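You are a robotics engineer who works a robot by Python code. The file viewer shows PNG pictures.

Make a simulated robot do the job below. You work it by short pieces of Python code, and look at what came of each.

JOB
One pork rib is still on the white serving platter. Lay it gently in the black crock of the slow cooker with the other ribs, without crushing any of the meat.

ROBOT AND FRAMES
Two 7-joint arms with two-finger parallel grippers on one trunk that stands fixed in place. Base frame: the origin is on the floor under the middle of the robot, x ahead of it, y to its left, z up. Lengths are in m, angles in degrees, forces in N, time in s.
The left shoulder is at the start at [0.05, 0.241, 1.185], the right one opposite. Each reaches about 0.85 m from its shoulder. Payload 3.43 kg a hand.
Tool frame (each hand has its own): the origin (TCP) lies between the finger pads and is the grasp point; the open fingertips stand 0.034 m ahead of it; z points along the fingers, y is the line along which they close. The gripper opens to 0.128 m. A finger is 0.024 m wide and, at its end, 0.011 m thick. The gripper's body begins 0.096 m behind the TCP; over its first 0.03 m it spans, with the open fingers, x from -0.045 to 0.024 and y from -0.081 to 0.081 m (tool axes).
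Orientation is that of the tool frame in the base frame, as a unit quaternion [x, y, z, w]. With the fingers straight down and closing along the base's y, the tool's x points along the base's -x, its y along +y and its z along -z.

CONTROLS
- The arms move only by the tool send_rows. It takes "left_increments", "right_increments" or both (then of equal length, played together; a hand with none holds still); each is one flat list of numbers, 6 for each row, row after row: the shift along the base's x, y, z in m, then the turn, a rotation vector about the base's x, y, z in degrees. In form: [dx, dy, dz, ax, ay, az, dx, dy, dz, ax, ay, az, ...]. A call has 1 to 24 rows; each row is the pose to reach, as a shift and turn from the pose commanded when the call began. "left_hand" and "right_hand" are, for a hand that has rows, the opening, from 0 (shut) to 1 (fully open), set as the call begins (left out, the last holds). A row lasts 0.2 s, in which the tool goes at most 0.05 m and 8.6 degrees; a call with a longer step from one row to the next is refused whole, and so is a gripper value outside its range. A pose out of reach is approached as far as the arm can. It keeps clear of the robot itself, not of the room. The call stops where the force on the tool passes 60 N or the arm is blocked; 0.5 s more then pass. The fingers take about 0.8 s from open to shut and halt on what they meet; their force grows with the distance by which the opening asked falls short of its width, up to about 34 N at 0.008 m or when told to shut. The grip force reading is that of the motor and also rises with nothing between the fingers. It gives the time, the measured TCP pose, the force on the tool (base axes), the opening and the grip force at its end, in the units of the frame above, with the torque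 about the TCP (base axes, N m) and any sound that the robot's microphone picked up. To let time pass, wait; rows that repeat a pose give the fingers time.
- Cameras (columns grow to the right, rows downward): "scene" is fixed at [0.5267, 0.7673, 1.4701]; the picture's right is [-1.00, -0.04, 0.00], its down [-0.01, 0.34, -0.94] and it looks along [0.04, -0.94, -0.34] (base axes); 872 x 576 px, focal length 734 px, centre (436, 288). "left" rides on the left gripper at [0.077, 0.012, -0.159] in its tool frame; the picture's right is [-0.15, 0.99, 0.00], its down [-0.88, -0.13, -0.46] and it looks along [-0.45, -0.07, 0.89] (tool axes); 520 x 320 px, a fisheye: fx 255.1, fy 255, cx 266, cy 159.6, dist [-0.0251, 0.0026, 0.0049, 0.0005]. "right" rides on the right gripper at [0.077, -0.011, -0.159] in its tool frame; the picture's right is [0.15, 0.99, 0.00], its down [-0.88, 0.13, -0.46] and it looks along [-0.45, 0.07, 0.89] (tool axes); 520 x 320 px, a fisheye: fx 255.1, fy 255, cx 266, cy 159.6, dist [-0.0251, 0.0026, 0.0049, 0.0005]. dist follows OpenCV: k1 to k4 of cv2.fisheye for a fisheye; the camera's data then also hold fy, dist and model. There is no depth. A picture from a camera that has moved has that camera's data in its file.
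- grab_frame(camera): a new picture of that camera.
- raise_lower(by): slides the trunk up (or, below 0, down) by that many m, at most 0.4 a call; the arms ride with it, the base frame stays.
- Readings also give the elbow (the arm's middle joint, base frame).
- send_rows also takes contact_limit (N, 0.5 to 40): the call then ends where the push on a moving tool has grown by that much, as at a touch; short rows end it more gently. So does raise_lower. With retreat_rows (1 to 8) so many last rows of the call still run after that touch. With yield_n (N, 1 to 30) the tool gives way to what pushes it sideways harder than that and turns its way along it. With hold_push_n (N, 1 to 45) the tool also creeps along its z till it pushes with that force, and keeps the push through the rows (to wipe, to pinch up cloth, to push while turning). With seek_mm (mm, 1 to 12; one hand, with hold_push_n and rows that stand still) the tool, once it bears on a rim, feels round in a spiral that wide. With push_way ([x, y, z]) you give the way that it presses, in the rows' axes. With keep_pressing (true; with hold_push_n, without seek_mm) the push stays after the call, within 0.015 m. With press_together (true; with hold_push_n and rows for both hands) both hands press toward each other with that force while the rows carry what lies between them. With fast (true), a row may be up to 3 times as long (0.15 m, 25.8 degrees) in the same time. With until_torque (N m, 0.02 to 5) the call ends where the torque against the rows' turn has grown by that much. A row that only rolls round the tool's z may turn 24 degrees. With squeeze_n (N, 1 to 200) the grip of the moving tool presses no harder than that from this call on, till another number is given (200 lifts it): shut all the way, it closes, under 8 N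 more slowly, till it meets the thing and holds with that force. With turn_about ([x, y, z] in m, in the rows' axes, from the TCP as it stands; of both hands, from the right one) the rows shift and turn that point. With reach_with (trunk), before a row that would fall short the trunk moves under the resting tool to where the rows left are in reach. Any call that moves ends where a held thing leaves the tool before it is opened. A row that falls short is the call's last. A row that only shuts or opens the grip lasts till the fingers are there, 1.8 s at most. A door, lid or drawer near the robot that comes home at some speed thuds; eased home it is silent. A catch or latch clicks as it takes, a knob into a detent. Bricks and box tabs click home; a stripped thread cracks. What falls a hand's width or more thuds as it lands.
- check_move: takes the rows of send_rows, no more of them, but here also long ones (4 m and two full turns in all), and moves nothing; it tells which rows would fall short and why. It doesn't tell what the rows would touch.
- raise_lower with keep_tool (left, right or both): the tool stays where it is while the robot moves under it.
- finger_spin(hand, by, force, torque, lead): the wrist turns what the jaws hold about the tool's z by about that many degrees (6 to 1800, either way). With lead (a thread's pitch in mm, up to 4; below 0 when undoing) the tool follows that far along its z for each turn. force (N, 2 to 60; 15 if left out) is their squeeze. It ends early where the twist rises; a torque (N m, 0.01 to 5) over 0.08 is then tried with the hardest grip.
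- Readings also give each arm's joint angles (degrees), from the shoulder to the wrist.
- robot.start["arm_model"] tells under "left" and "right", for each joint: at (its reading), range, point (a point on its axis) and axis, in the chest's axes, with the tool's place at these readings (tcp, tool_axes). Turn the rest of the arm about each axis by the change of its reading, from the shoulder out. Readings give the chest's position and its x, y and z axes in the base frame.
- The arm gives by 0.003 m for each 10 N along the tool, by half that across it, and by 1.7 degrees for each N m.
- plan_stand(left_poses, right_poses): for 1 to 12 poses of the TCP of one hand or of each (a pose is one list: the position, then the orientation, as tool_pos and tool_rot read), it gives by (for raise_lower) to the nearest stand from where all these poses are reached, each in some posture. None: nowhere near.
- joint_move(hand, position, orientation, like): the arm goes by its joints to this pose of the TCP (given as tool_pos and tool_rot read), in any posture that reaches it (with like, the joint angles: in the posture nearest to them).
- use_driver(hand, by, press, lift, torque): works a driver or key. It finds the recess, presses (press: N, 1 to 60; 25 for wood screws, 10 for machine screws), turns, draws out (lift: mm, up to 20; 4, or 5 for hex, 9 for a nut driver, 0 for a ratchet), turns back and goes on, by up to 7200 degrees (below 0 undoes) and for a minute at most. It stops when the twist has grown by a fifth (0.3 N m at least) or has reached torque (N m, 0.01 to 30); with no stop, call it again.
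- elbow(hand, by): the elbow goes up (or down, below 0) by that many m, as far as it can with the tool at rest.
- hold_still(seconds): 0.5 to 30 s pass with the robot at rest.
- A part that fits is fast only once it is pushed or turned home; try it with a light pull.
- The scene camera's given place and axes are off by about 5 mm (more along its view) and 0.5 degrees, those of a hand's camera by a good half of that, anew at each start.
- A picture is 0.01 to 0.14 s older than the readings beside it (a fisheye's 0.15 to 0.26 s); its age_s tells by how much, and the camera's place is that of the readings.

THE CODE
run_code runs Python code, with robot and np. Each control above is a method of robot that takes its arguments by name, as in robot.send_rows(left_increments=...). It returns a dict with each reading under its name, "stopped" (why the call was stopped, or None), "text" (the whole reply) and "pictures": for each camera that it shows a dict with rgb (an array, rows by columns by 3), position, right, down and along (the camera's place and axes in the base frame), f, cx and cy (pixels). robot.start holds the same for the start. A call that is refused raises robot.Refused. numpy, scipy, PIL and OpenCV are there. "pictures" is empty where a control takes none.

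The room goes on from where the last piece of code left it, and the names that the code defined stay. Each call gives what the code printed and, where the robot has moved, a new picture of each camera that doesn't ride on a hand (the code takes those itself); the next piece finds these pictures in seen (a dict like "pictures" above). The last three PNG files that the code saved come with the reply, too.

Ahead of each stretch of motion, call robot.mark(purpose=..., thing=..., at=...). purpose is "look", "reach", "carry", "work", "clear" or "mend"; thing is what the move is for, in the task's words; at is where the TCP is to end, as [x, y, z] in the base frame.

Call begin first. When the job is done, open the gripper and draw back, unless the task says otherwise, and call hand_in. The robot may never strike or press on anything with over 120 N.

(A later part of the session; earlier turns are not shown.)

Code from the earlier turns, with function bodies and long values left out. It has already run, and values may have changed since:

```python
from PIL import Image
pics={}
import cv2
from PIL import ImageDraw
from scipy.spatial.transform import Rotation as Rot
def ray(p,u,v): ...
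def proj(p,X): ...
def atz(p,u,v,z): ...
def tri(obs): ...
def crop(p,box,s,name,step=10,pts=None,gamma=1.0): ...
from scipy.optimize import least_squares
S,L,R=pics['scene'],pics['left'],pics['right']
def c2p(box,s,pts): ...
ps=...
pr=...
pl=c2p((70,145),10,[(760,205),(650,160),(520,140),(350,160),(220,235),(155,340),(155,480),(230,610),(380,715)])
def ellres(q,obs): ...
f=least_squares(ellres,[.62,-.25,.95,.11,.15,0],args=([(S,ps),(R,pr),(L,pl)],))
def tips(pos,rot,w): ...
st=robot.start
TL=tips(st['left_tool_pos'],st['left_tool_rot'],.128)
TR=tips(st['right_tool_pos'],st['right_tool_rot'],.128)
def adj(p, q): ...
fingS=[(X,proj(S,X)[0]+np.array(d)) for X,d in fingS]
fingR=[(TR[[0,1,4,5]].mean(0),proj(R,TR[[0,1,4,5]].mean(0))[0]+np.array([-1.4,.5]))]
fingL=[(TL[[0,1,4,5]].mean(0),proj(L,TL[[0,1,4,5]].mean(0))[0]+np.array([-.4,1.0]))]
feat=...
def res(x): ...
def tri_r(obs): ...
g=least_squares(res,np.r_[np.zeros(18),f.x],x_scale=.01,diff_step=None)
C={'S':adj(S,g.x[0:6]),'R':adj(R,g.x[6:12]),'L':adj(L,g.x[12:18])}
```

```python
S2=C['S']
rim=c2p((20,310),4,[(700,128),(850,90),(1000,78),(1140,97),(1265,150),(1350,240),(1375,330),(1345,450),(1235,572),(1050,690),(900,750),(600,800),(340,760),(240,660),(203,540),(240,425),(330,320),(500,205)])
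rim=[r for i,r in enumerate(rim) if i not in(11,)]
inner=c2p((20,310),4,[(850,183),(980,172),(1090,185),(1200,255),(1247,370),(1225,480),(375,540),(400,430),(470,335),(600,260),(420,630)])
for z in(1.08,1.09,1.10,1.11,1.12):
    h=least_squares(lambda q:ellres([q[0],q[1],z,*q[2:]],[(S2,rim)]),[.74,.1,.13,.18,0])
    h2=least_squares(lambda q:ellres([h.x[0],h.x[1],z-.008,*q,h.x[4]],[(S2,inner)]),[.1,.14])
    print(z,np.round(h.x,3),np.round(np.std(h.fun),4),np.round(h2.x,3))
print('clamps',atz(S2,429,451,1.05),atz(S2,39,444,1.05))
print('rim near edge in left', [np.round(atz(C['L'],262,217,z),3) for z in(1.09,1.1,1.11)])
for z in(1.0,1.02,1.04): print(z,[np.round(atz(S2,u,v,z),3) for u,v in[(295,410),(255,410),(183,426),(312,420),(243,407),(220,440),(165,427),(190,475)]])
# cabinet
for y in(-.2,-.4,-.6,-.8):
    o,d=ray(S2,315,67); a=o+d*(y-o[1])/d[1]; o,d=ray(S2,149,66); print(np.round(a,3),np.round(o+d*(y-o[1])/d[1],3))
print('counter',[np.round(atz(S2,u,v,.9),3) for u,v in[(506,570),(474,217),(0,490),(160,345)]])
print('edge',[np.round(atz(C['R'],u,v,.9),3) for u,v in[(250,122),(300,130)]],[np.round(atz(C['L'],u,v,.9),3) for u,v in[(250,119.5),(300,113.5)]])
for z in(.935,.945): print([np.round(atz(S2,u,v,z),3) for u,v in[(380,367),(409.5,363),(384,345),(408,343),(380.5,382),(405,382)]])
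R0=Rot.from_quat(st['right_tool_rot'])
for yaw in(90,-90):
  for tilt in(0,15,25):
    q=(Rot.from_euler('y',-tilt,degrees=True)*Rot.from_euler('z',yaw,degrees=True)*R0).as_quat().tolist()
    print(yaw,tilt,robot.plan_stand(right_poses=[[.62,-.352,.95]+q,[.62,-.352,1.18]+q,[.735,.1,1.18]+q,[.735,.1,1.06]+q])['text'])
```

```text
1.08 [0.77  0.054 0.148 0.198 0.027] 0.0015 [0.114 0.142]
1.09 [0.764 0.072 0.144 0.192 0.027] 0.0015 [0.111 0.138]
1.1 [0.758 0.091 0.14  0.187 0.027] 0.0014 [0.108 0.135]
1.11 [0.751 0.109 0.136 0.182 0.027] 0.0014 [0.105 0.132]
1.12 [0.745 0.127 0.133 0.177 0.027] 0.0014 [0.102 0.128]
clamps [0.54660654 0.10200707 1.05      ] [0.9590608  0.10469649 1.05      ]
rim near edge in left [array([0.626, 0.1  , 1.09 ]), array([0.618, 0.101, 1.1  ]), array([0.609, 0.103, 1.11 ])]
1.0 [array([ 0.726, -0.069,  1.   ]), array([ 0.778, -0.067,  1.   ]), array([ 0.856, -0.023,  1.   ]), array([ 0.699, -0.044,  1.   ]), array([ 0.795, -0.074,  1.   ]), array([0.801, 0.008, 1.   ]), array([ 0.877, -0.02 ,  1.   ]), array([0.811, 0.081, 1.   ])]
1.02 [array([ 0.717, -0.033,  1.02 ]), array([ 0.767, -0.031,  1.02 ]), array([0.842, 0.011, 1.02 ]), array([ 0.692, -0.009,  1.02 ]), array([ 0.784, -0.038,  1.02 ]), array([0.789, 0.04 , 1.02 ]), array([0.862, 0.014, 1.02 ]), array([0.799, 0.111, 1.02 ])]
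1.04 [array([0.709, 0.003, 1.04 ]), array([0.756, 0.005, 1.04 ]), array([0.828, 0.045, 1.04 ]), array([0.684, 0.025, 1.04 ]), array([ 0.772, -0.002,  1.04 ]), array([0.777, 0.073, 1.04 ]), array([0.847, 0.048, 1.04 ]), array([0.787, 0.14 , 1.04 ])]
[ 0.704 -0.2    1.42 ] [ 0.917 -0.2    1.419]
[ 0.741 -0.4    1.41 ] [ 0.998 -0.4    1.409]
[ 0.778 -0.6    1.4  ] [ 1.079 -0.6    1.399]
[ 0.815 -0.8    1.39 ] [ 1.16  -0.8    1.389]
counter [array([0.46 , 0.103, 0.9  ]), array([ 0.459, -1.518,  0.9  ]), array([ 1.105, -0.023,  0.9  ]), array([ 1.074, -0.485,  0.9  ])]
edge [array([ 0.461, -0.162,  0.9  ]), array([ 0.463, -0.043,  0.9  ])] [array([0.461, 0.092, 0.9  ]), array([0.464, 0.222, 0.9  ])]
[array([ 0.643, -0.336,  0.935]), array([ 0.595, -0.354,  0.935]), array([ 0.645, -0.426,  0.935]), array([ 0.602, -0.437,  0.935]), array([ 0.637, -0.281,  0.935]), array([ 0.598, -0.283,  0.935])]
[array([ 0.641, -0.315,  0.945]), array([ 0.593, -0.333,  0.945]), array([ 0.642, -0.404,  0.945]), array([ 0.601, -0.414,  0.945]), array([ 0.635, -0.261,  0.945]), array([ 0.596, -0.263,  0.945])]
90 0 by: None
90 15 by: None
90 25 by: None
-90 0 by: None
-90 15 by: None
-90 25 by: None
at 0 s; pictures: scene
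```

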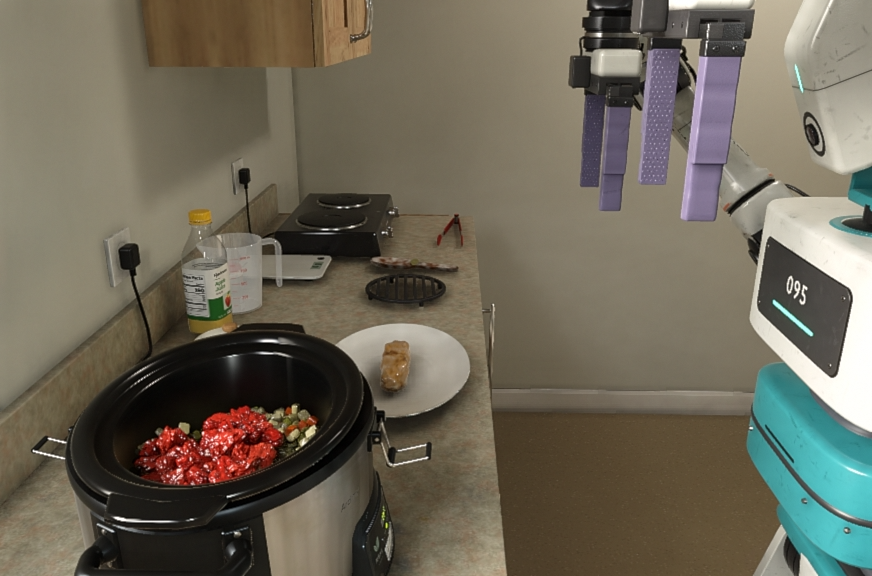

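```python
M=st['arm_model']['right']
def fk(q,chest=1.1837):
    Rm=np.eye(3);t=np.zeros(3);P=[]
    for i in range(7):
        p=np.array(M['point'][i]);a=np.array(M['axis'][i]);a=a/np.linalg.norm(a)
        P.append(Rm@p+t)
        Ri=Rot.from_rotvec(a*np.radians(q[i]-M['at'][i])).as_matrix()
        t=Rm@(p-Ri@p)+t;Rm=Rm@Ri
    c=np.array([0,0,chest])
    return Rm@np.array(M['tcp'])+t+c,Rm@np.array(M['tool_axes']).T,np.array(P)+c
lo,hi=np.array(M['range']).T
def ik(pos,Rt,q0,chest=1.1837):
    def r(q):
        p,Rm,_=fk(q,chest); return np.r_[(p-pos)*1000,np.degrees(Rot.from_matrix(Rm@Rt.as_matrix().T).as_rotvec())*3,(q-q0)*.01]
    s=least_squares(r,np.clip(q0,lo+.1,hi-.1),bounds=(lo,hi)); return s.x,np.linalg.norm(s.fun[:6])
def ori(head,tilt,roll=0):
    # fingers point along heading, tilt from straight down, camera on top
    base=Rot.from_matrix(np.array([[1,0,0],[0,-1,0],[0,0,-1]]).T)
    return Rot.from_euler('z',head,degrees=True)*Rot.from_euler('x',roll,degrees=True)*Rot.from_euler('y',-tilt,degrees=True)*base
for e in(2,10,20,30,40,50):
    q=np.array(M['at']);q[3]=e;P=fk(q)[2];print(e,np.linalg.norm(P[5]-P[1]))
qs=np.array(M['at'])
for name,p,o,q0 in[('hover',[.619,-.30,1.05],ori(-90,48),[100,20,-90,50,0,70,90]),('rib',[.619,-.338,.947],ori(-90,48),[100,20,-90,50,0,70,90]),('ribA',[.619,-.366,.947],ori(90,45),[100,20,-90,50,-90,70,-90]),
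               ('crock',[.738,.083,1.09],ori(30,48),[100,0,-90,30,-60,40,0]),('crockup',[.738,.083,1.17],ori(30,48),[100,0,-90,30,-60,40,0]),('near',[.693,.08,1.06],ori(80,48,-10),[100,0,-90,30,-60,40,0]),('near',[.693,.08,1.06],ori(80,48,10),[100,0,-90,30,-60,40,0])]:
    for ch in(1.1837,1.228):
        q,e=ik(np.array(p),o,np.array(q0,float),ch);print(name,ch,np.round(q),round(e,2),np.round(fk(q,ch)[2][[3,5]],3).tolist())
    print('   ',robot.plan_stand(right_poses=[p+o.as_quat().tolist()])['text'])
def aty(p,u,v,y):
    o,d=ray(p,u,v); return o+d*(y-o[1])/d[1]
print('handle mounts',aty(S2,238,551,.285),aty(S2,105,548,.285))
zz=aty(S2,238,551,.285)[2]; print('bar',atz(S2,160,576,zz),atz(S2,74,574,zz),atz(S2,250,560,zz))
crop(S,(555,0,775,120),7,'a.png',gamma=.7)
```

```text
2 0.6105475064211215
10 0.611111398492292
20 0.6076316523171296
30 0.5995287280642914
40 0.5868643461739249
50 0.5697349779071262
hover 1.1837 [ 111.   -0. -147.   44.  -75.   95.  118.] 0.0 [[0.346, -0.23, 1.277], [0.619, -0.125, 1.208]]
hover 1.228 [ 106.   -0. -147.   44.  -77.   92.  121.] 0.0 [[0.352, -0.23, 1.298], [0.619, -0.125, 1.208]]
    by: None
rib 1.1837 [ 100.    4. -147.   44.  -81.   87.  123.] 0.0 [[0.358, -0.253, 1.224], [0.619, -0.163, 1.105]]
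rib 1.228 [  94.    3. -147.   40.  -83.   85.  124.] 0.0 [[0.361, -0.246, 1.234], [0.619, -0.163, 1.105]]
    by: -0.1
ribA 1.1837 [  82.   31.  -70.    8.  -66.   98. -111.] 19.08 [[0.324, -0.383, 1.152], [0.59, -0.521, 1.121]]
ribA 1.228 [  78.   30.  -71.    8.  -63.   94. -113.] 22.69 [[0.322, -0.382, 1.175], [0.585, -0.518, 1.123]]
    by: None
crock 1.1837 [ 104.   -6. -110.   38.  -77.   41.   17.] 0.0 [[0.349, -0.189, 1.25], [0.586, -0.005, 1.248]]
crock 1.228 [ 100.   -6. -113.   40.  -80.   37.   21.] 0.01 [[0.353, -0.192, 1.276], [0.586, -0.005, 1.248]]
    by: None
crockup 1.1837 [ 108.  -11. -104.   26.  -72.   51.    8.] 0.0 [[0.337, -0.164, 1.274], [0.586, -0.005, 1.328]]
crockup 1.228 [ 106.   -7. -108.   34.  -75.   45.   14.] 0.0 [[0.345, -0.183, 1.307], [0.586, -0.005, 1.328]]
    by: None
near 1.1837 [ 92.  -4. -84.  22. -57.  61. -67.] 0.01 [[0.358, -0.201, 1.196], [0.636, -0.088, 1.216]]
near 1.228 [ 88.  -3. -84.  23. -58.  58. -70.] 0.01 [[0.358, -0.204, 1.217], [0.636, -0.088, 1.216]]
    by: None
near 1.1837 [ 92.  -9. -80.   8. -53.  72. -62.] 26.94 [[0.352, -0.171, 1.197], [0.645, -0.103, 1.209]]
near 1.228 [ 88.  -9. -81.   8. -52.  69. -65.] 26.74 [[0.352, -0.171, 1.22], [0.645, -0.102, 1.212]]
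    by: None
handle mounts [0.69514956 0.285      1.06741058] [0.80403659 0.285      1.06714529]
bar [0.74712949 0.31566137 1.06741058] [0.81419122 0.31585848 1.06741058] [0.68264878 0.2952287  1.06741058]
at 0 s; pictures: scene, a.png
```

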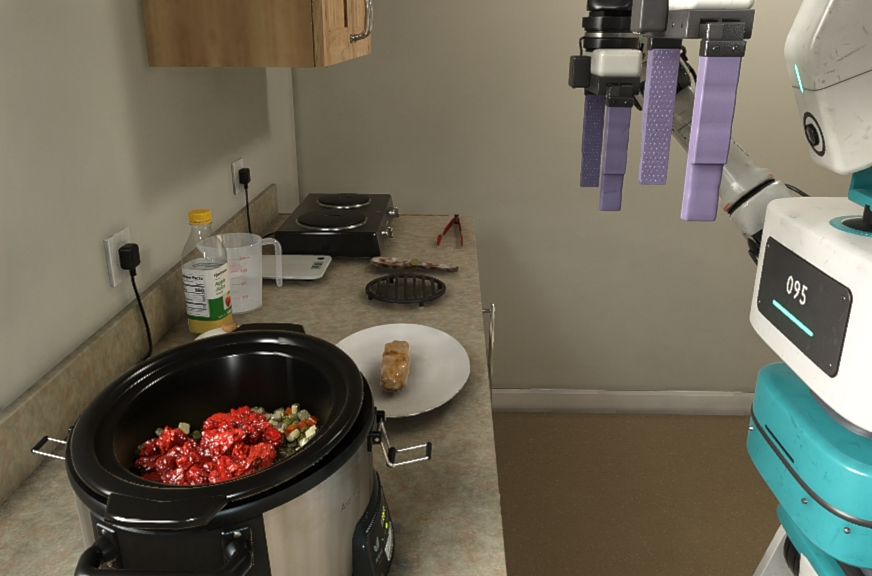

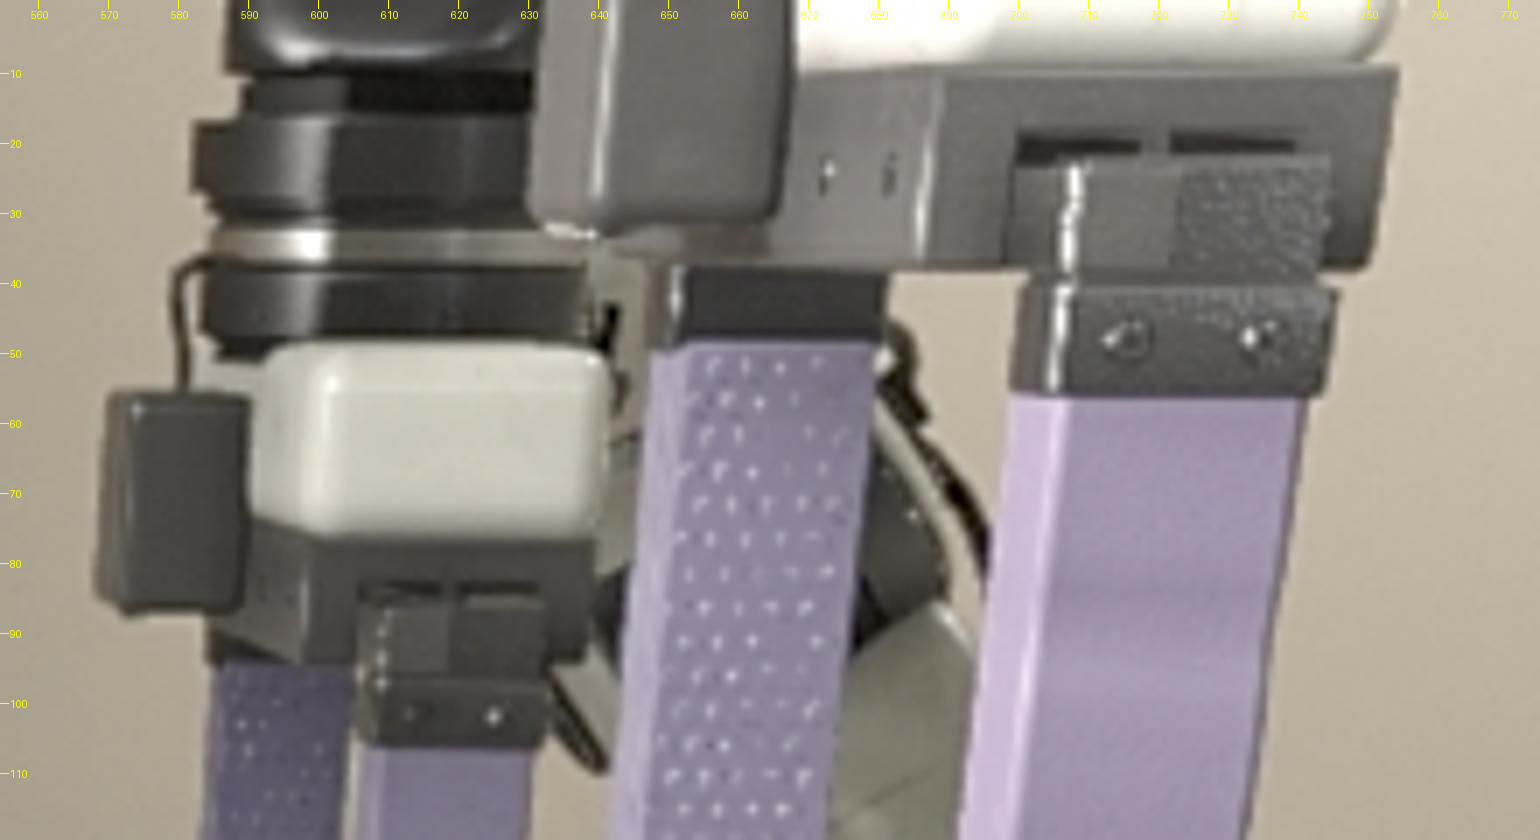

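```python
p0=np.array(st['right_tool_pos'])
def rows_for(poses,p0,R0):
    out=[]
    for p,o in poses: out+=list(np.array(p)-p0)+list(np.degrees((o*R0.inv()).as_rotvec()))
    return [float(x) for x in out]
for T in(48,):
    poses=[([.42,-.20,1.25],ori(90,15)),([.55,-.25,1.18],ori(0,30)),([.619,-.31,1.05],ori(-90,T)),([.619,-.338,.947],ori(-90,T)),([.619,-.338,1.05],ori(-90,T)),([.66,-.2,1.17],ori(-35,T)),([.738,.083,1.17],ori(30,T)),([.738,.083,1.09],ori(30,T))]
    r=robot.check_move(right_increments=rows_for(poses,p0,R0)); print(r)
```

```text
{'stopped': None, 'text': 'right hand would fall short: row 3, 4, 5, 6, 7, 8 (row 3: joint 3, 6 at its end (1 is at the shoulder); short by 0.083 m and 143.0 degrees; another posture of the arm reaches the last pose; with reach_with the robot looks for a place from which the rows are in reach)', 'right hand would fall short': 'row 3, 4, 5, 6, 7, 8 (row 3: joint 3, 6 at its end (1 is at the shoulder); short by 0.083 m and 143.0 degrees; another posture of the arm reaches the last pose; with reach_with the robot looks for a place from which the rows are in reach)', 'pictures': {}}
at 0 s; pictures: scene
```

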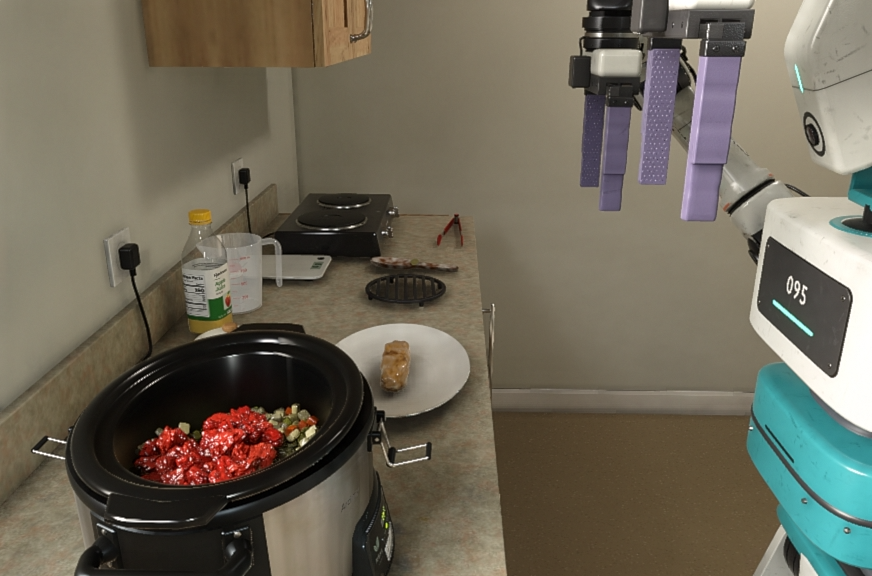

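```python
def rows_for(poses,p0,R0):
    out=[];prev=np.zeros(3)
    for p,o in poses:
        v=np.degrees((o*R0.inv()).as_rotvec()); n=np.linalg.norm(v)
        if n>1e-6:
            v2=v-360*v/n
            if np.linalg.norm(v2-prev)<np.linalg.norm(v-prev): v=v2
        prev=v; out+=list(np.array(p)-p0)+list(v)
    return [float(x) for x in out]
for T in(40,45,50):
    poses=[([.42,-.20,1.25],ori(90,5)),([.55,-.25,1.18],ori(0,20)),([.59,-.28,1.11],ori(-45,35)),([.619,-.31,1.05],ori(-90,T)),([.619,-.338,.947],ori(-90,T)),([.619,-.338,1.05],ori(-90,T)),([.66,-.2,1.17],ori(-35,T)),([.738,.083,1.17],ori(30,T)),([.738,.083,1.09],ori(30,T))]
    r=robot.check_move(right_increments=rows_for(poses,p0,R0)); print(T,r['text'])
for T in(40,45,50):
  for x in(.70,.72,.74,.76):
    poses=[([.5,-.1,1.25],ori(100,20)),([x,.083,1.17],ori(30,T)),([x,.083,1.08],ori(30,T))]
    w=np.array(poses[-1][0])-.236*poses[-1][1].as_matrix()[:,2]
    print(T,x,round(np.linalg.norm(w-[.05,-.241,1.184]),3),robot.check_move(right_increments=rows_for(poses,p0,R0))['text'])
```

```text
40 right hand would fall short: row 8, 9 (row 8: the arm is stretched; short by 0.033 m and 7.0 degrees; no clear posture reaches the last pose from here; it does with the tool turned by [15.0, -26.0, 0.0] degrees about the base axes; with reach_with the robot looks for a place from which the rows are in reach)
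45 every row is in reach
50 every row is in reach
40 0.7 0.58 every row is in reach
40 0.72 0.598 right hand would fall short: row 2 (row 2: the arm would meet the robot's body; short by 0.014 m and 3.0 degrees; another posture of the arm reaches the last pose; with reach_with the robot looks for a place from which the rows are in reach)
40 0.74 0.616 right hand would fall short: row 2, 3 (row 2: the arm is stretched; short by 0.044 m and 10.0 degrees; no clear posture reaches the last pose from here; it does with the tool turned by [15.0, -26.0, 0.0] degrees about the base axes; with reach_with the robot looks for a place from which the rows are in reach)
40 0.76 0.634 right hand would fall short: row 2, 3 (row 2: joint 4 at its end (1 is at the shoulder); short by 0.075 m and 16.0 degrees; no clear posture reaches the last pose from here; it does with the tool turned by [15.0, -26.0, 0.0] degrees about the base axes; with reach_with the robot looks for a place from which the rows are in reach)
45 0.7 0.563 every row is in reach
45 0.72 0.581 every row is in reach
45 0.74 0.599 right hand would fall short: row 2 (row 2: the arm is stretched; short by 0.012 m and 3.0 degrees; another posture of the arm reaches the last pose; with reach_with the robot looks for a place from which the rows are in reach)
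45 0.76 0.618 right hand would fall short: row 2, 3 (row 2: the arm is stretched; short by 0.043 m and 9.0 degrees; no clear posture reaches the last pose from here; it does with the tool turned by [15.0, -26.0, 0.0] degrees about the base axes; with reach_with the robot looks for a place from which the rows are in reach)
50 0.7 0.548 every row is in reach
50 0.72 0.566 every row is in reach
50 0.74 0.584 every row is in reach
50 0.76 0.603 right hand would fall short: row 2 (row 2: the arm is stretched; short by 0.012 m and 3.0 degrees; another posture of the arm reaches the last pose; with reach_with the robot looks for a place from which the rows are in reach)
at 0 s; pictures: scene
```

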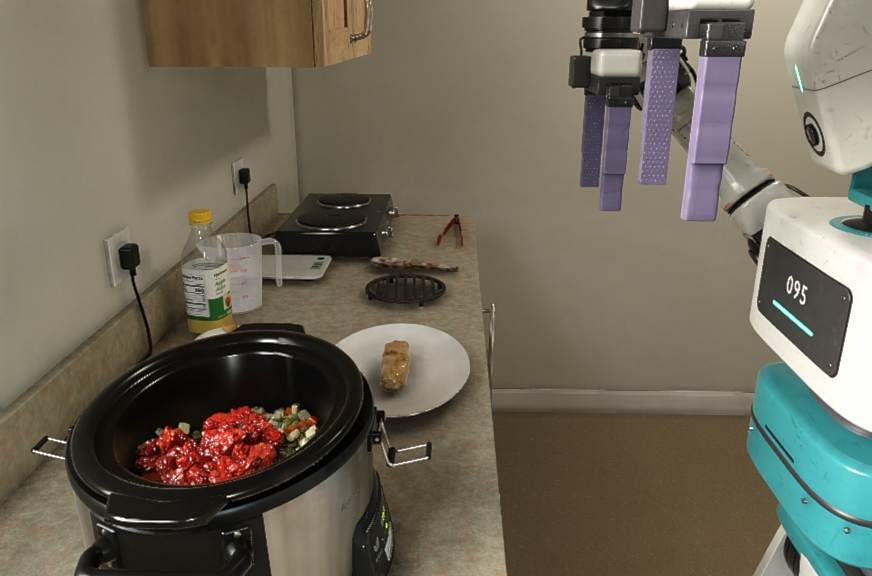

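```python
from scipy.interpolate import PchipInterpolator
def path(keys,dmax=.035,amax=8.2,ease=True,n=None):
    K=np.array(keys,float)
    def cost(a,b): return max(np.linalg.norm(a[:3]-b[:3])/dmax,np.degrees((ori(*a[3:])*ori(*b[3:]).inv()).magnitude())/amax)
    t=np.r_[0,np.cumsum([cost(K[i],K[i+1]) for i in range(len(K)-1)])]
    sp=PchipInterpolator(t,K); tt=np.linspace(0,t[-1],300); D=sp(tt)
    s=np.r_[0,np.cumsum([cost(D[i],D[i+1]) for i in range(299)])]
    if n is None: n=int(np.ceil(s[-1]+(1 if ease else 0)))
    w=np.ones(n)
    if ease and n>2: w[0]=w[-1]=.5
    D=sp(np.interp(np.cumsum(w)/w.sum()*s[-1],s,tt))
    return [(d[:3],ori(*d[3:])) for d in D]
k0=[*p0,180,0,0]; k1=[.44,-.16,1.285,105,12,0]; k2=[.57,-.20,1.22,20,38,0]
k3=[.612,-.27,1.14,-40,44,0]; k4=[.619,-.325,1.03,-89,46,0]
P1=path([k0,k1,k2]); P2=path([k2,k3,k4]); print(len(P1),len(P2))
chk=robot.check_move(right_increments=rows_for(P1[1::2]+P2[1::2]+[P2[-1],([.619,-.338,.947],ori(-89,46))],p0,R0))['text']; print(chk)
def show(r):
    print({k:v for k,v in r.items() if k.startswith('right') or k in('stopped','clock','chest position') or 'sound' in k})
def snap(c,name,s=3):
    p=robot.grab_frame(camera=c)['pictures'][c]
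    im=Image.fromarray(p['rgb']); im.resize((im.width*s,im.height*s),Image.LANCZOS).save(name); return p
if chk.startswith('every'):
    robot.mark(purpose='reach',thing='pork rib on the white serving platter',at=[.619,-.338,.95])
    r=robot.send_rows(right_increments=rows_for(P1,p0,R0),right_hand=.62); print(r['text'])
    R1=snap('right','r1.png')
```

```text
22 15
every row is in reach
clock: 4.8
left_tool_pos: [0.3396, 0.1517, 1.3667]
left_tool_rot: [0.001, 1.0, 0.0, 0.0]
left_wrist_force: [-0.5, 0.3, 0.6]
left_moment: [0.02, 0.01, -0.02]
left_grip_width: 0.128
left_finger_force: 0.1
left_joint angles: [160.8, 21.9, -117.2, 71.9, -30.1, 115.2, -132.3]
left_elbow: [0.1546, 0.3392, 1.4574]
right_tool_pos: [0.5702, -0.2, 1.2201]
right_tool_rot: [0.931, 0.164, 0.322, -0.057]
right_wrist_force: [0.0, 0.0, 0.6]
right_moment: [-0.02, -0.03, -0.02]
right_grip_width: 0.0798
right_finger_force: 0.2
right_joint angles: [143.1, 42.7, -122.9, 94.8, -69.1, 59.6, 26.1]
right_elbow: [0.2026, -0.4393, 1.371]
right joints allow a turn about the tool's z of: [150.0, -200.0]
trunk travel left (down, up): [-0.356, 0.045]
chest position: [-0.0001, -0.0005, 1.1836]
chest axes: [[1.0, 0.0, 0.0001], [0.0, 1.0, -0.0001], [-0.0001, 0.0001, 1.0]]
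at 5 s; pictures: scene, r1.png
```

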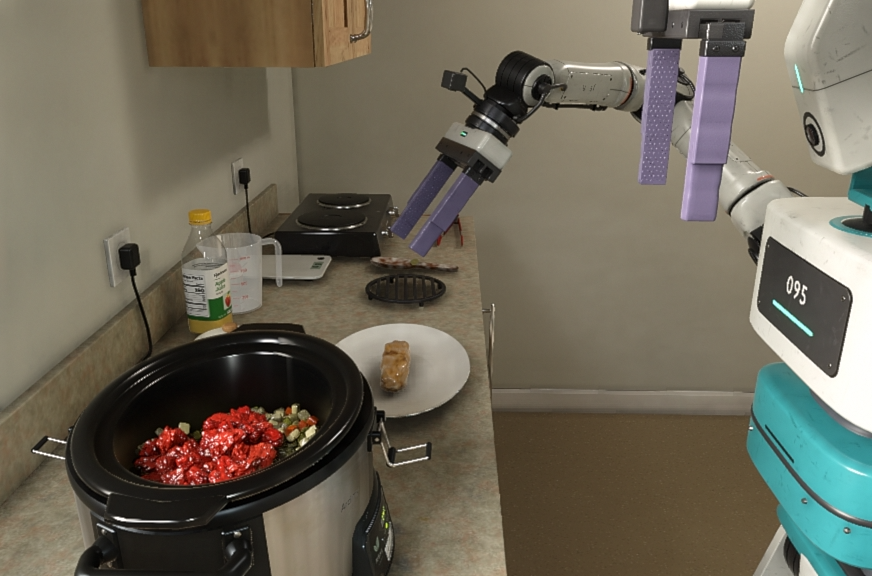

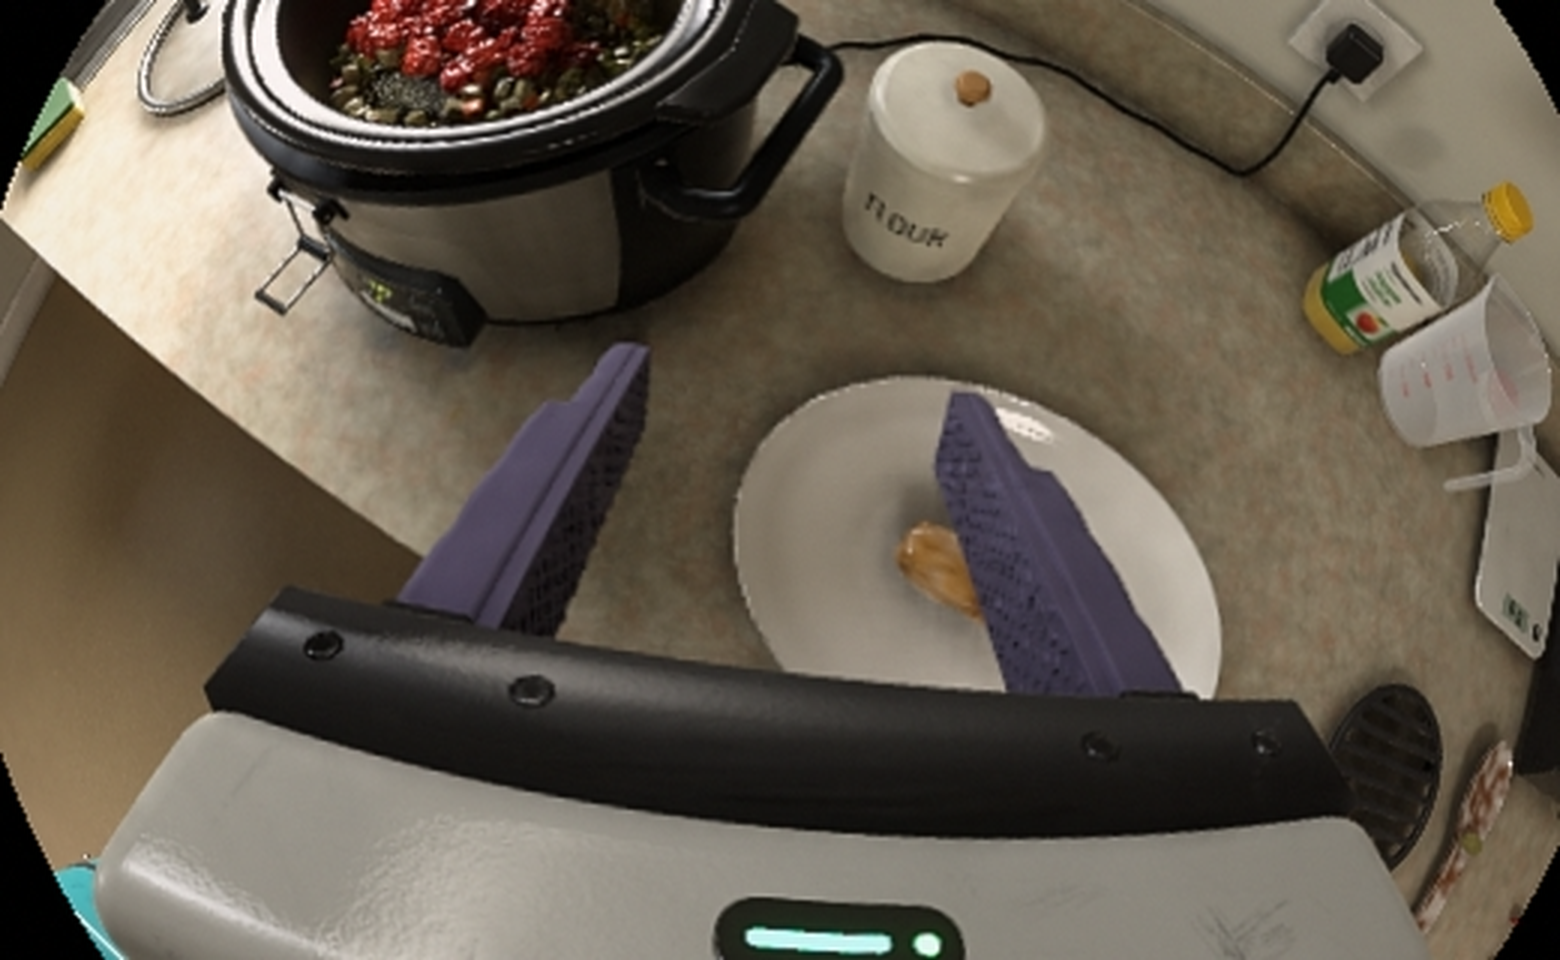

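```python
R1a=adj(R1,g.x[6:12]); S1=seen['scene']
q3=lambda x,y:(x/3-.5,y/3-.5)
print('knob',tri([(S2,229,326),(R1a,*q3(973,88))]))
print('clamp end',tri([(S2,429,450.5),(R1a,*q3(272,301))]))
print('clamp knee',tri([(S2,391.5,454.5),(R1a,*q3(314,250))]))
print('ear corner',tri([(S2,302,325.5),(R1a,*q3(712,112))]))
print('handle',[np.round(atz(R1a,*q3(x,y),1.065),3) for x,y in[(655,180),(690,205),(735,205),(830,70)]])
print('lid edge',[np.round(atz(R1a,*q3(x,y),1.03),3) for x,y in[(868,110),(960,182),(1045,130)]])
print('jar base',[np.round(atz(R1a,*q3(x,y),.9),3) for x,y in[(912,281)]])
e=g.x[18:24]; th=np.linspace(0,2*np.pi,40)
E=np.stack([e[0]+e[3]*np.cos(th),e[1]+e[4]*np.sin(th),0*th+e[2]],1)
E2=np.stack([.754+.138*np.cos(th),.10+.184*np.sin(th),0*th+1.105],1)
crop(R1,(60,0,420,240),4,'a.png',step=20,pts=proj(R1a,np.vstack([E,E2])))
crop(R1,(85,0,245,60),10,'b.png',gamma=.7)
crop(S1,(380,40,580,270),5,'c.png',gamma=.7)
```

```text
knob (array([ 0.84382602, -0.18706131,  1.06938891]), [0.004, 0.004])
clamp end (array([0.552262  , 0.10312152, 1.05172243]), [0.0057, 0.0057])
clamp knee (array([0.59080007, 0.10188452, 1.0455606 ]), [0.0048, 0.0048])
ear corner (array([ 0.71942851, -0.09088145,  1.11208159]), [0.0047, 0.0047])
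handle [array([ 0.705, -0.068,  1.065]), array([ 0.7  , -0.092,  1.065]), array([ 0.711, -0.111,  1.065]), array([ 0.818, -0.112,  1.065])]
lid edge [array([ 0.831, -0.136,  1.03 ]), array([ 0.812, -0.205,  1.03 ]), array([ 0.884, -0.238,  1.03 ])]
jar base [array([ 0.808, -0.208,  0.9  ])]
at 5 s; pictures: a.png, b.png, c.png
```

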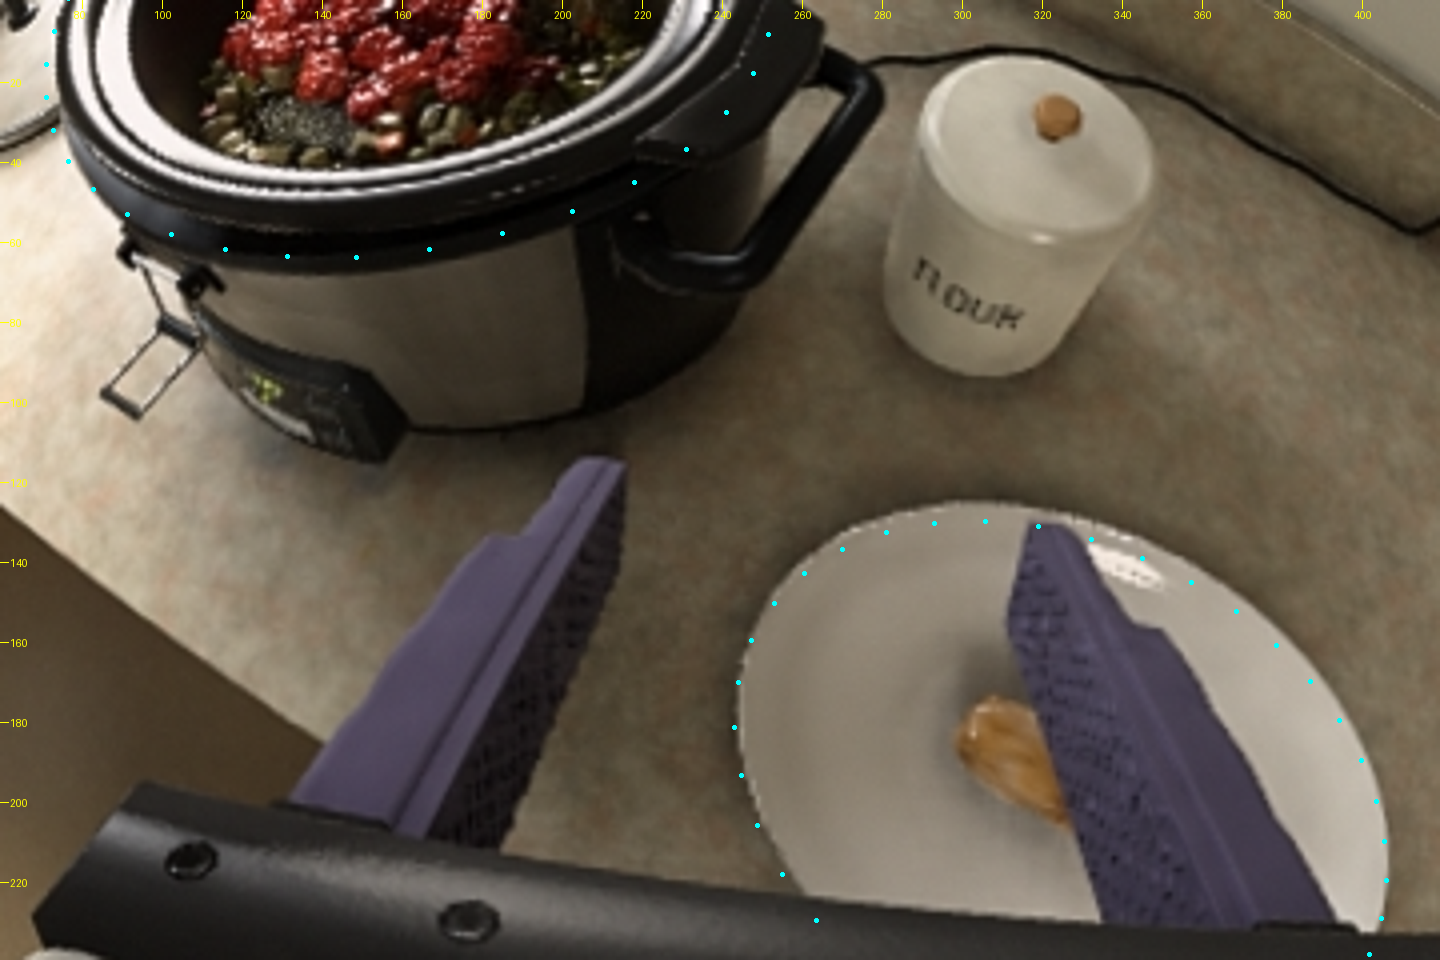

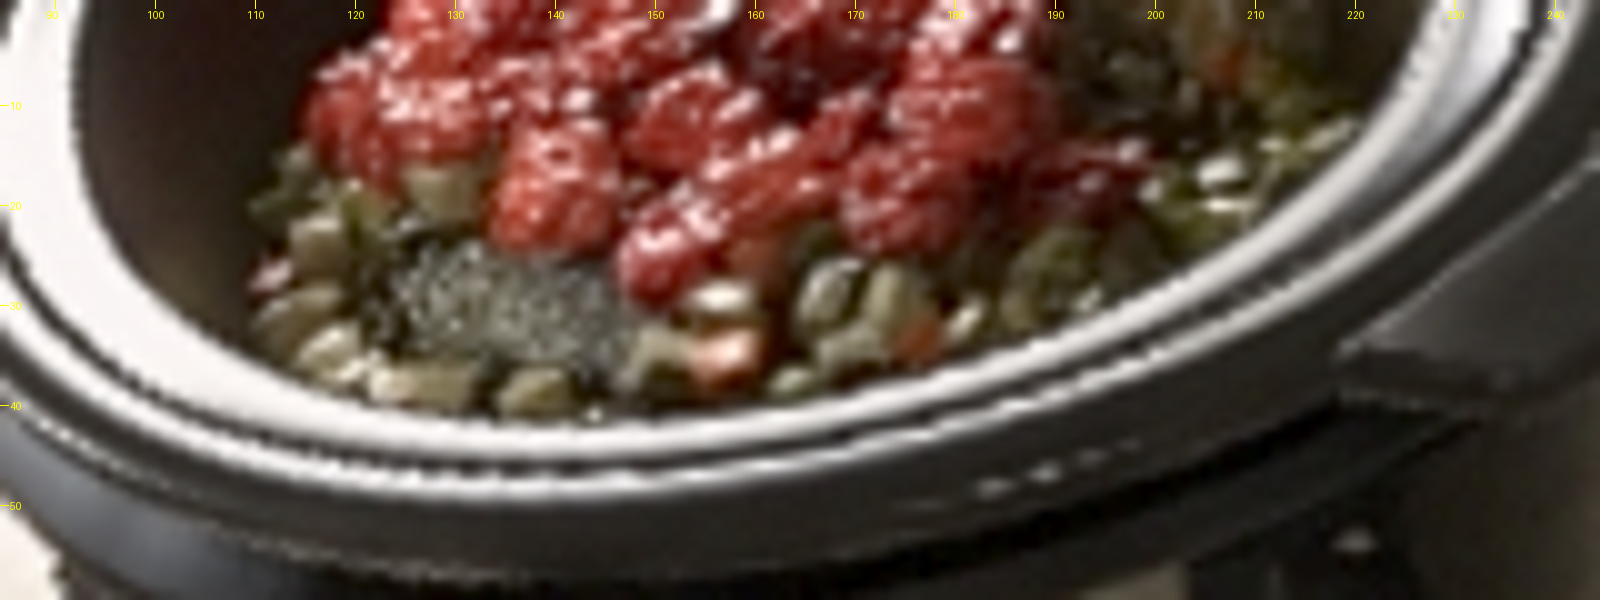

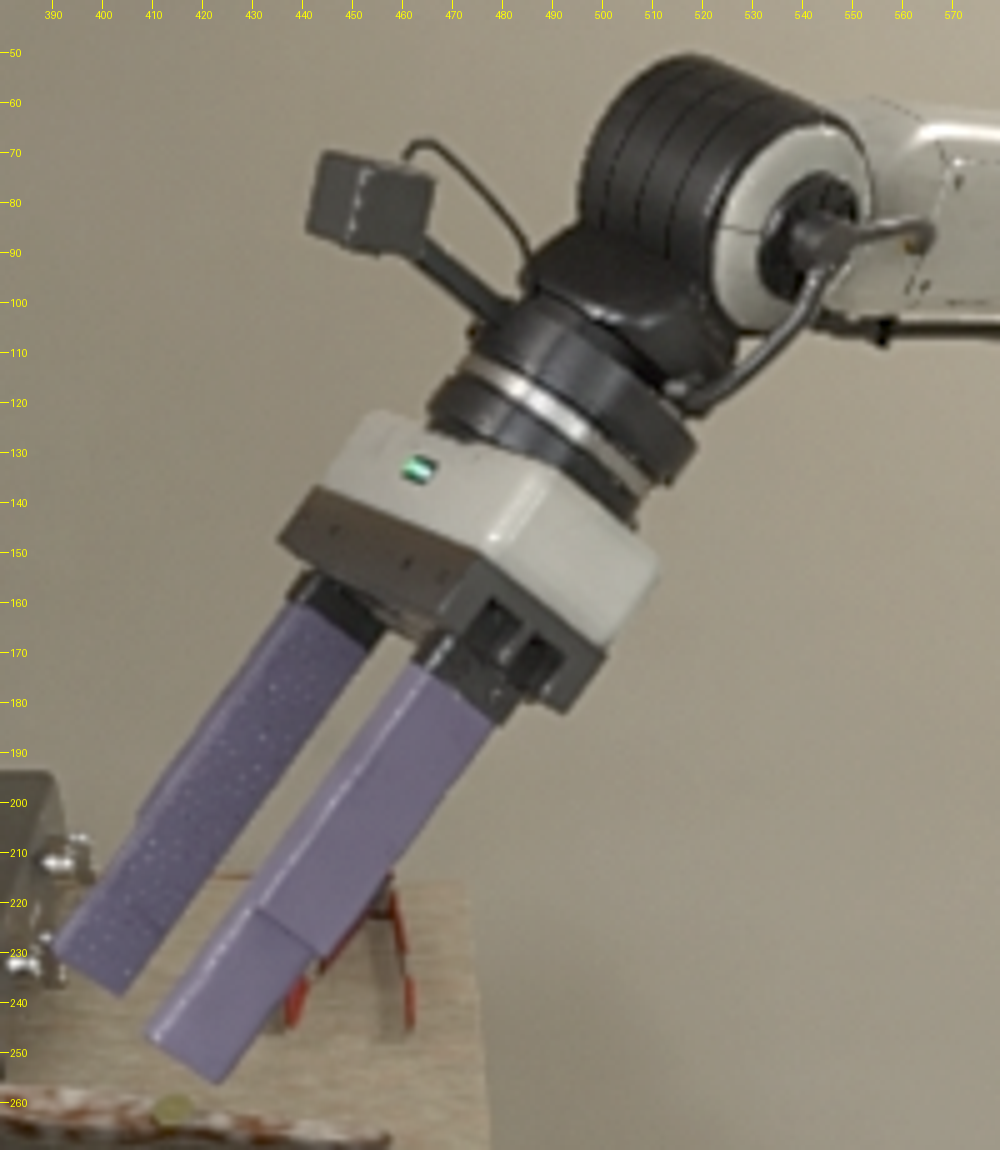

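```python
R1b=robot.grab_frame(camera='right')['pictures']['right']
ga=lambda p:cv2.cvtColor(p['rgb'],cv2.COLOR_RGB2GRAY).astype(np.float32)
print(cv2.phaseCorrelate(ga(R1)[0:110,60:400],ga(R1b)[0:110,60:400]),R1['position'],R1b['position'],R1['along'],R1b['along'])
R1a=adj(R1b,g.x[6:12])
crop(R1b,(60,0,420,240),4,'a.png',step=20,pts=proj(R1a,np.vstack([E,E2])))
T1=tips(r['right_tool_pos'],ori(20,38).as_quat(),.0798)
crop(S1,(380,200,460,270),12,'c.png',gamma=.7,pts=proj(S2,T1))
print(np.round(proj(S2,T1),1))
```

```text
((0.0016106403545848025, 0.029251207463708795), 0.9927264363015139) [ 0.5314 -0.2018  1.3929] [ 0.5314 -0.2018  1.3929] [ 0.2071  0.0026 -0.9783] [ 0.2071  0.0026 -0.9783]
[[420.8 254.3]
 [407.  244.7]
 [423.3 256.7]
 [409.4 247. ]
 [403.9 238.7]
 [390.9 229.6]
 [401.8 236.7]
 [388.9 227.7]]
at 5 s; pictures: a.png, c.png
```

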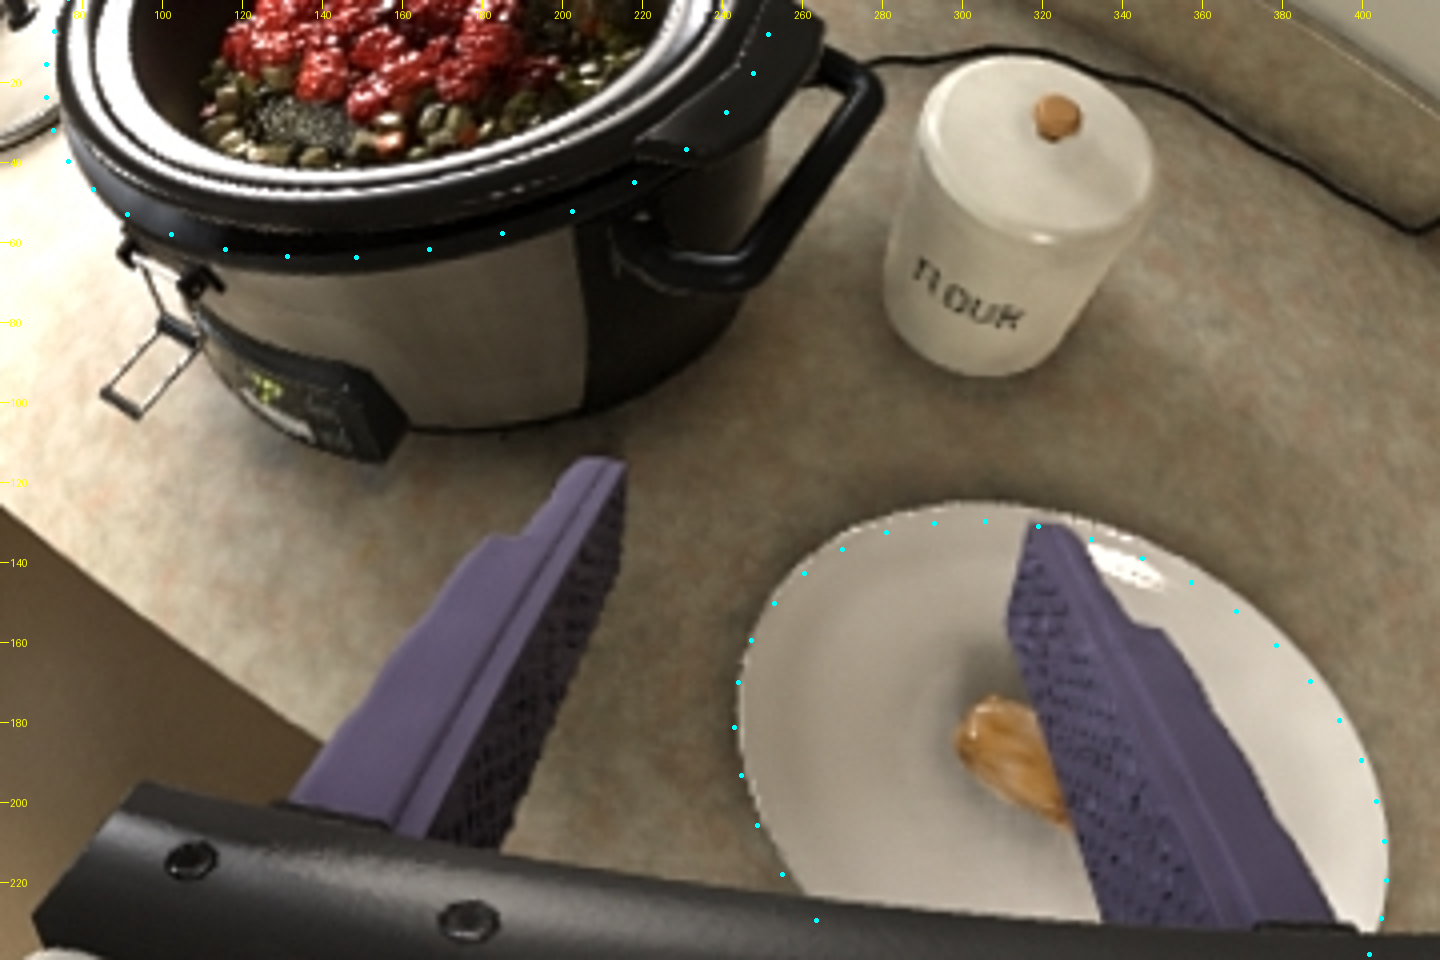

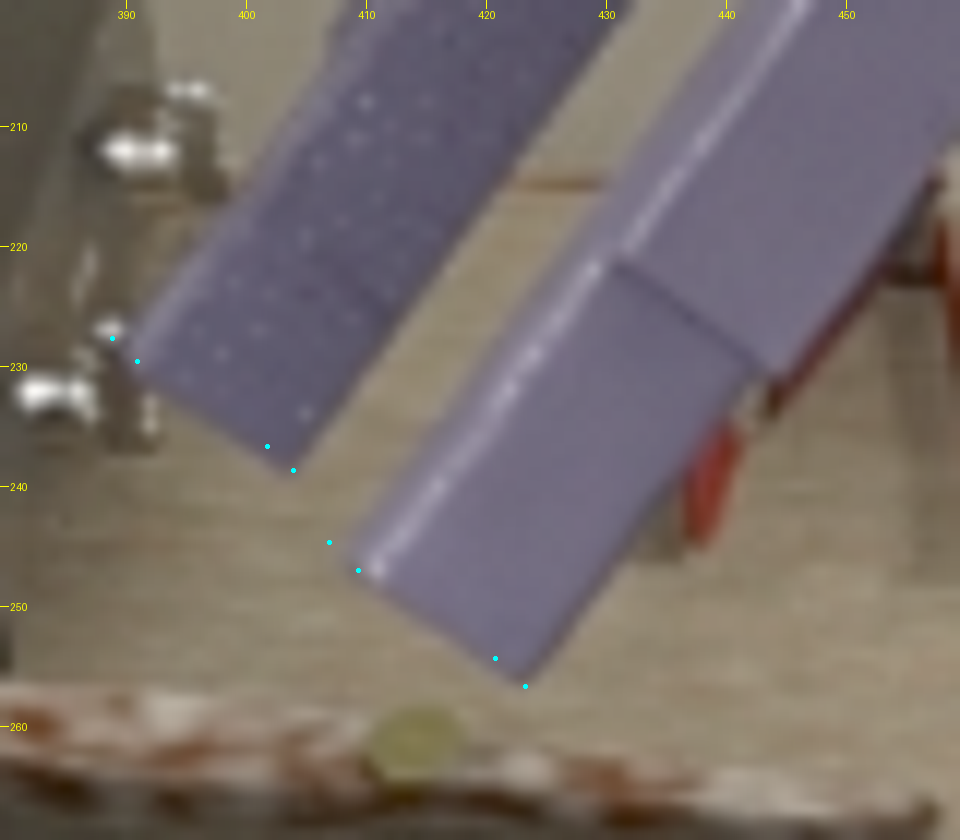

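```python
pr1=c2p((60,0),4,[(805,895),(755,815),(738,710),(765,610),(850,530),(970,500),(1130,530),(1250,605),(1340,705),(1385,810),(1387,900)])
rim1=c2p((60,0),4,[(57,40),(75,115),(130,180),(220,220),(310,230),(420,222),(520,198),(610,166)])
fingS+= [(T1.mean(0),proj(S2,T1.mean(0))[0]+np.array([.2,0]))]
feat['clampknee'].append(('R1',*q3(314,250)))
feat['clampend']=[('S',429,450.5),('R1',*q3(272,301))]
feat['knob']=[('S',229,326),('R1',*q3(973,88))]
feat['hinge'].append(('R1',100,66))
RV={'R':R,'R1':R1b}
plat={'S':ps,'R':pr,'L':pl,'R1':pr1}; rims={'S':rim,'R1':rim1}
usefeat=['dark','hinge','clampend','clampknee','knob']
def cams(x):
    C={'S':adj(S,x[0:6]),'L':adj(L,x[12:18])}
    for k,v in RV.items(): C[k]=adj(v,x[6:12])
    return C
def res(x):
    C=cams(x)
    o=list(x[0:3]/np.radians(.5))+list(x[3:6]/[.005,.005,.01])
    for k in(6,12): o+=list(x[k:k+3]/np.radians(.35))+list(x[k+3:k+6]/.003)
    for k,F in(('S',fingS),('R',fingR),('L',fingL)):
        for X,uv in F: o+=list((proj(C[k],X)[0]-uv)/.7)
    o+=list(np.array(ellres(x[18:24],[(C[k],v) for k,v in plat.items()]))/.002)
    o+=list(np.array(ellres(x[24:30],[(C[k],v) for k,v in rims.items()]))/.003)
    for n in usefeat:
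        o+=list(np.array(tri_r([(C[k],u,v) for k,u,v in feat[n]]))/.002)
    return o
g2=least_squares(res,np.r_[g.x,.754,.1,1.105,.138,.184,0],x_scale=.01)
print(np.round(g2.x,4).reshape(-1,6),np.round(g2.fun,1))
C=cams(g2.x); S2=C['S']
for n in feat: print(n,tri([(C[k],u,v) for k,u,v in feat[n]]))
print('near end',tri([(C['S'],392,385),(C['R'],196.5,180),(C['R1'],301,178)]))
print('far end',tri([(C['S'],397,341),(C['L'],107,196)]))
def ortho(p,z,x0,x1,y0,y1,res=.0005,gamma=.8):
    xs=np.arange(x1,x0,-res);ys=np.arange(y1,y0,-res)
    Y,X=np.meshgrid(ys,xs); uv=proj(p,np.stack([X.ravel(),Y.ravel(),np.full(X.size,z)],1)).astype(np.float32)
    a=cv2.remap(p['rgb'],uv[:,0].reshape(X.shape),uv[:,1].reshape(X.shape),cv2.INTER_CUBIC)
    im=Image.fromarray((255*(a/255.)**gamma).astype(np.uint8)); d=ImageDraw.Draw(im)
    for x in np.arange(np.ceil(x0/.02)*.02,x1,.02): d.text((2,(x1-x)/res-5),f'{x:.2f}',fill='yellow')
    for y in np.arange(np.ceil(y0/.02)*.02,y1,.02):
        d.text(((y1-y)/res-10,2),f'{y:.2f}',fill='yellow')
        for x in np.arange(np.ceil(x0/.02)*.02,x1,.02):
            u,v=(y1-y)/res,(x1-x)/res; d.ellipse([u-1,v-1,u+1,v+1],fill='cyan')
    return np.array(im)
Image.fromarray(np.vstack([np.hstack([ortho(C[k],z,.64,.87,-.04,.24) for k in('S','R1')]) for z in(1.03,1.05,1.07)])).save('a.png')
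```

```text
[[ 2.6000e-03  1.6800e-02  8.2000e-03 -1.9000e-03  2.0000e-04 -8.0000e-03]
 [-5.8000e-03  1.9000e-03 -1.0600e-02  8.0000e-04 -7.0000e-04 -5.0000e-04]
 [-4.2000e-03  2.9000e-03 -3.2000e-03 -2.0000e-04 -1.5000e-03 -6.0000e-04]
 [ 6.2470e-01 -3.5190e-01  9.3510e-01  1.2610e-01  1.8190e-01  4.5000e-03]
 [ 7.6170e-01  9.9000e-02  1.1078e+00  1.3950e-01  1.8470e-01  4.1500e-02]] [ 0.3  1.9  0.9 -0.4  0.  -0.8 -1.   0.3 -1.7  0.3 -0.2 -0.2 -0.7  0.5
 -0.5 -0.1 -0.5 -0.2 -0.2 -1.   0.6 -0.4  0.1 -0.1 -0.2  0.2  1.9  1.9
  0.3 -1.5 -0.1 -0.3 -1.5 -0.4  0.7  0.8  0.2 -1.2 -0.6  0.8  1.  -0.1
 -0.4  0.6 -0.   0.2  0.1 -0.4  0.   0.2 -0.8 -0.6 -0.5 -0.5 -0.3  0.7
 -0.1 -0.7  0.4  0.4  0.  -0.7 -0.7  0.4  1.2 -0.9  0.7  1.1 -0.3 -0.7
 -0.1  0.9  1.2 -0.4 -0.6  0.2  0.7 -0.9  0.4  1.1  0.5 -0.   0.   0.7
  1.5  0.8  0.4  0.3  0.6 -0.6 -0.1  0.3  0.2 -0.1 -0.8 -1.9 -0.8  0.2
  0.2 -0.1 -0.8 -1.   0.2  0.   0.  -0.1 -1.1  0.3  0.2  0.8 -0.6 -0.7
 -0.1  0.  -1.   1.4  0.   0.4  0.   0.3  0.9 -0.7 -0.5  0.   0.4 -0.7
  0.  -0.6 -0.5 -0.6 -0.3  0.4  0.3  1.2  1.  -0.3  0.1 -0.2 -0.1 -0.7
 -0.6 -0.2 -0.1  0.2  0.   0.2  0. ]
dark (array([ 0.63029568, -0.35834639,  0.95394319]), [0.0004, 0.0022, 0.0021])
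led (array([0.59884243, 0.09849703, 0.96316994]), [0.0051, 0.0022, 0.0073])
clampknee (array([0.59025055, 0.10170499, 1.04375492]), [0.0015, 0.0032, 0.0007, 0.0019])
hinge (array([0.6050662 , 0.10080861, 1.07735063]), [0.0013, 0.0033, 0.0009, 0.0025])
clampend (array([0.55285917, 0.10170155, 1.05060473]), [0.0016, 0.0016])
knob (array([ 0.84502598, -0.18665375,  1.0706183 ]), [0.0005, 0.0005])
near end (array([ 0.62502144, -0.27663363,  0.93367645]), [0.0024, 0.0003, 0.0025])
far end (array([ 0.62397618, -0.42358657,  0.94399756]), [0.0016, 0.0016])
at 5 s; pictures: a.png
```

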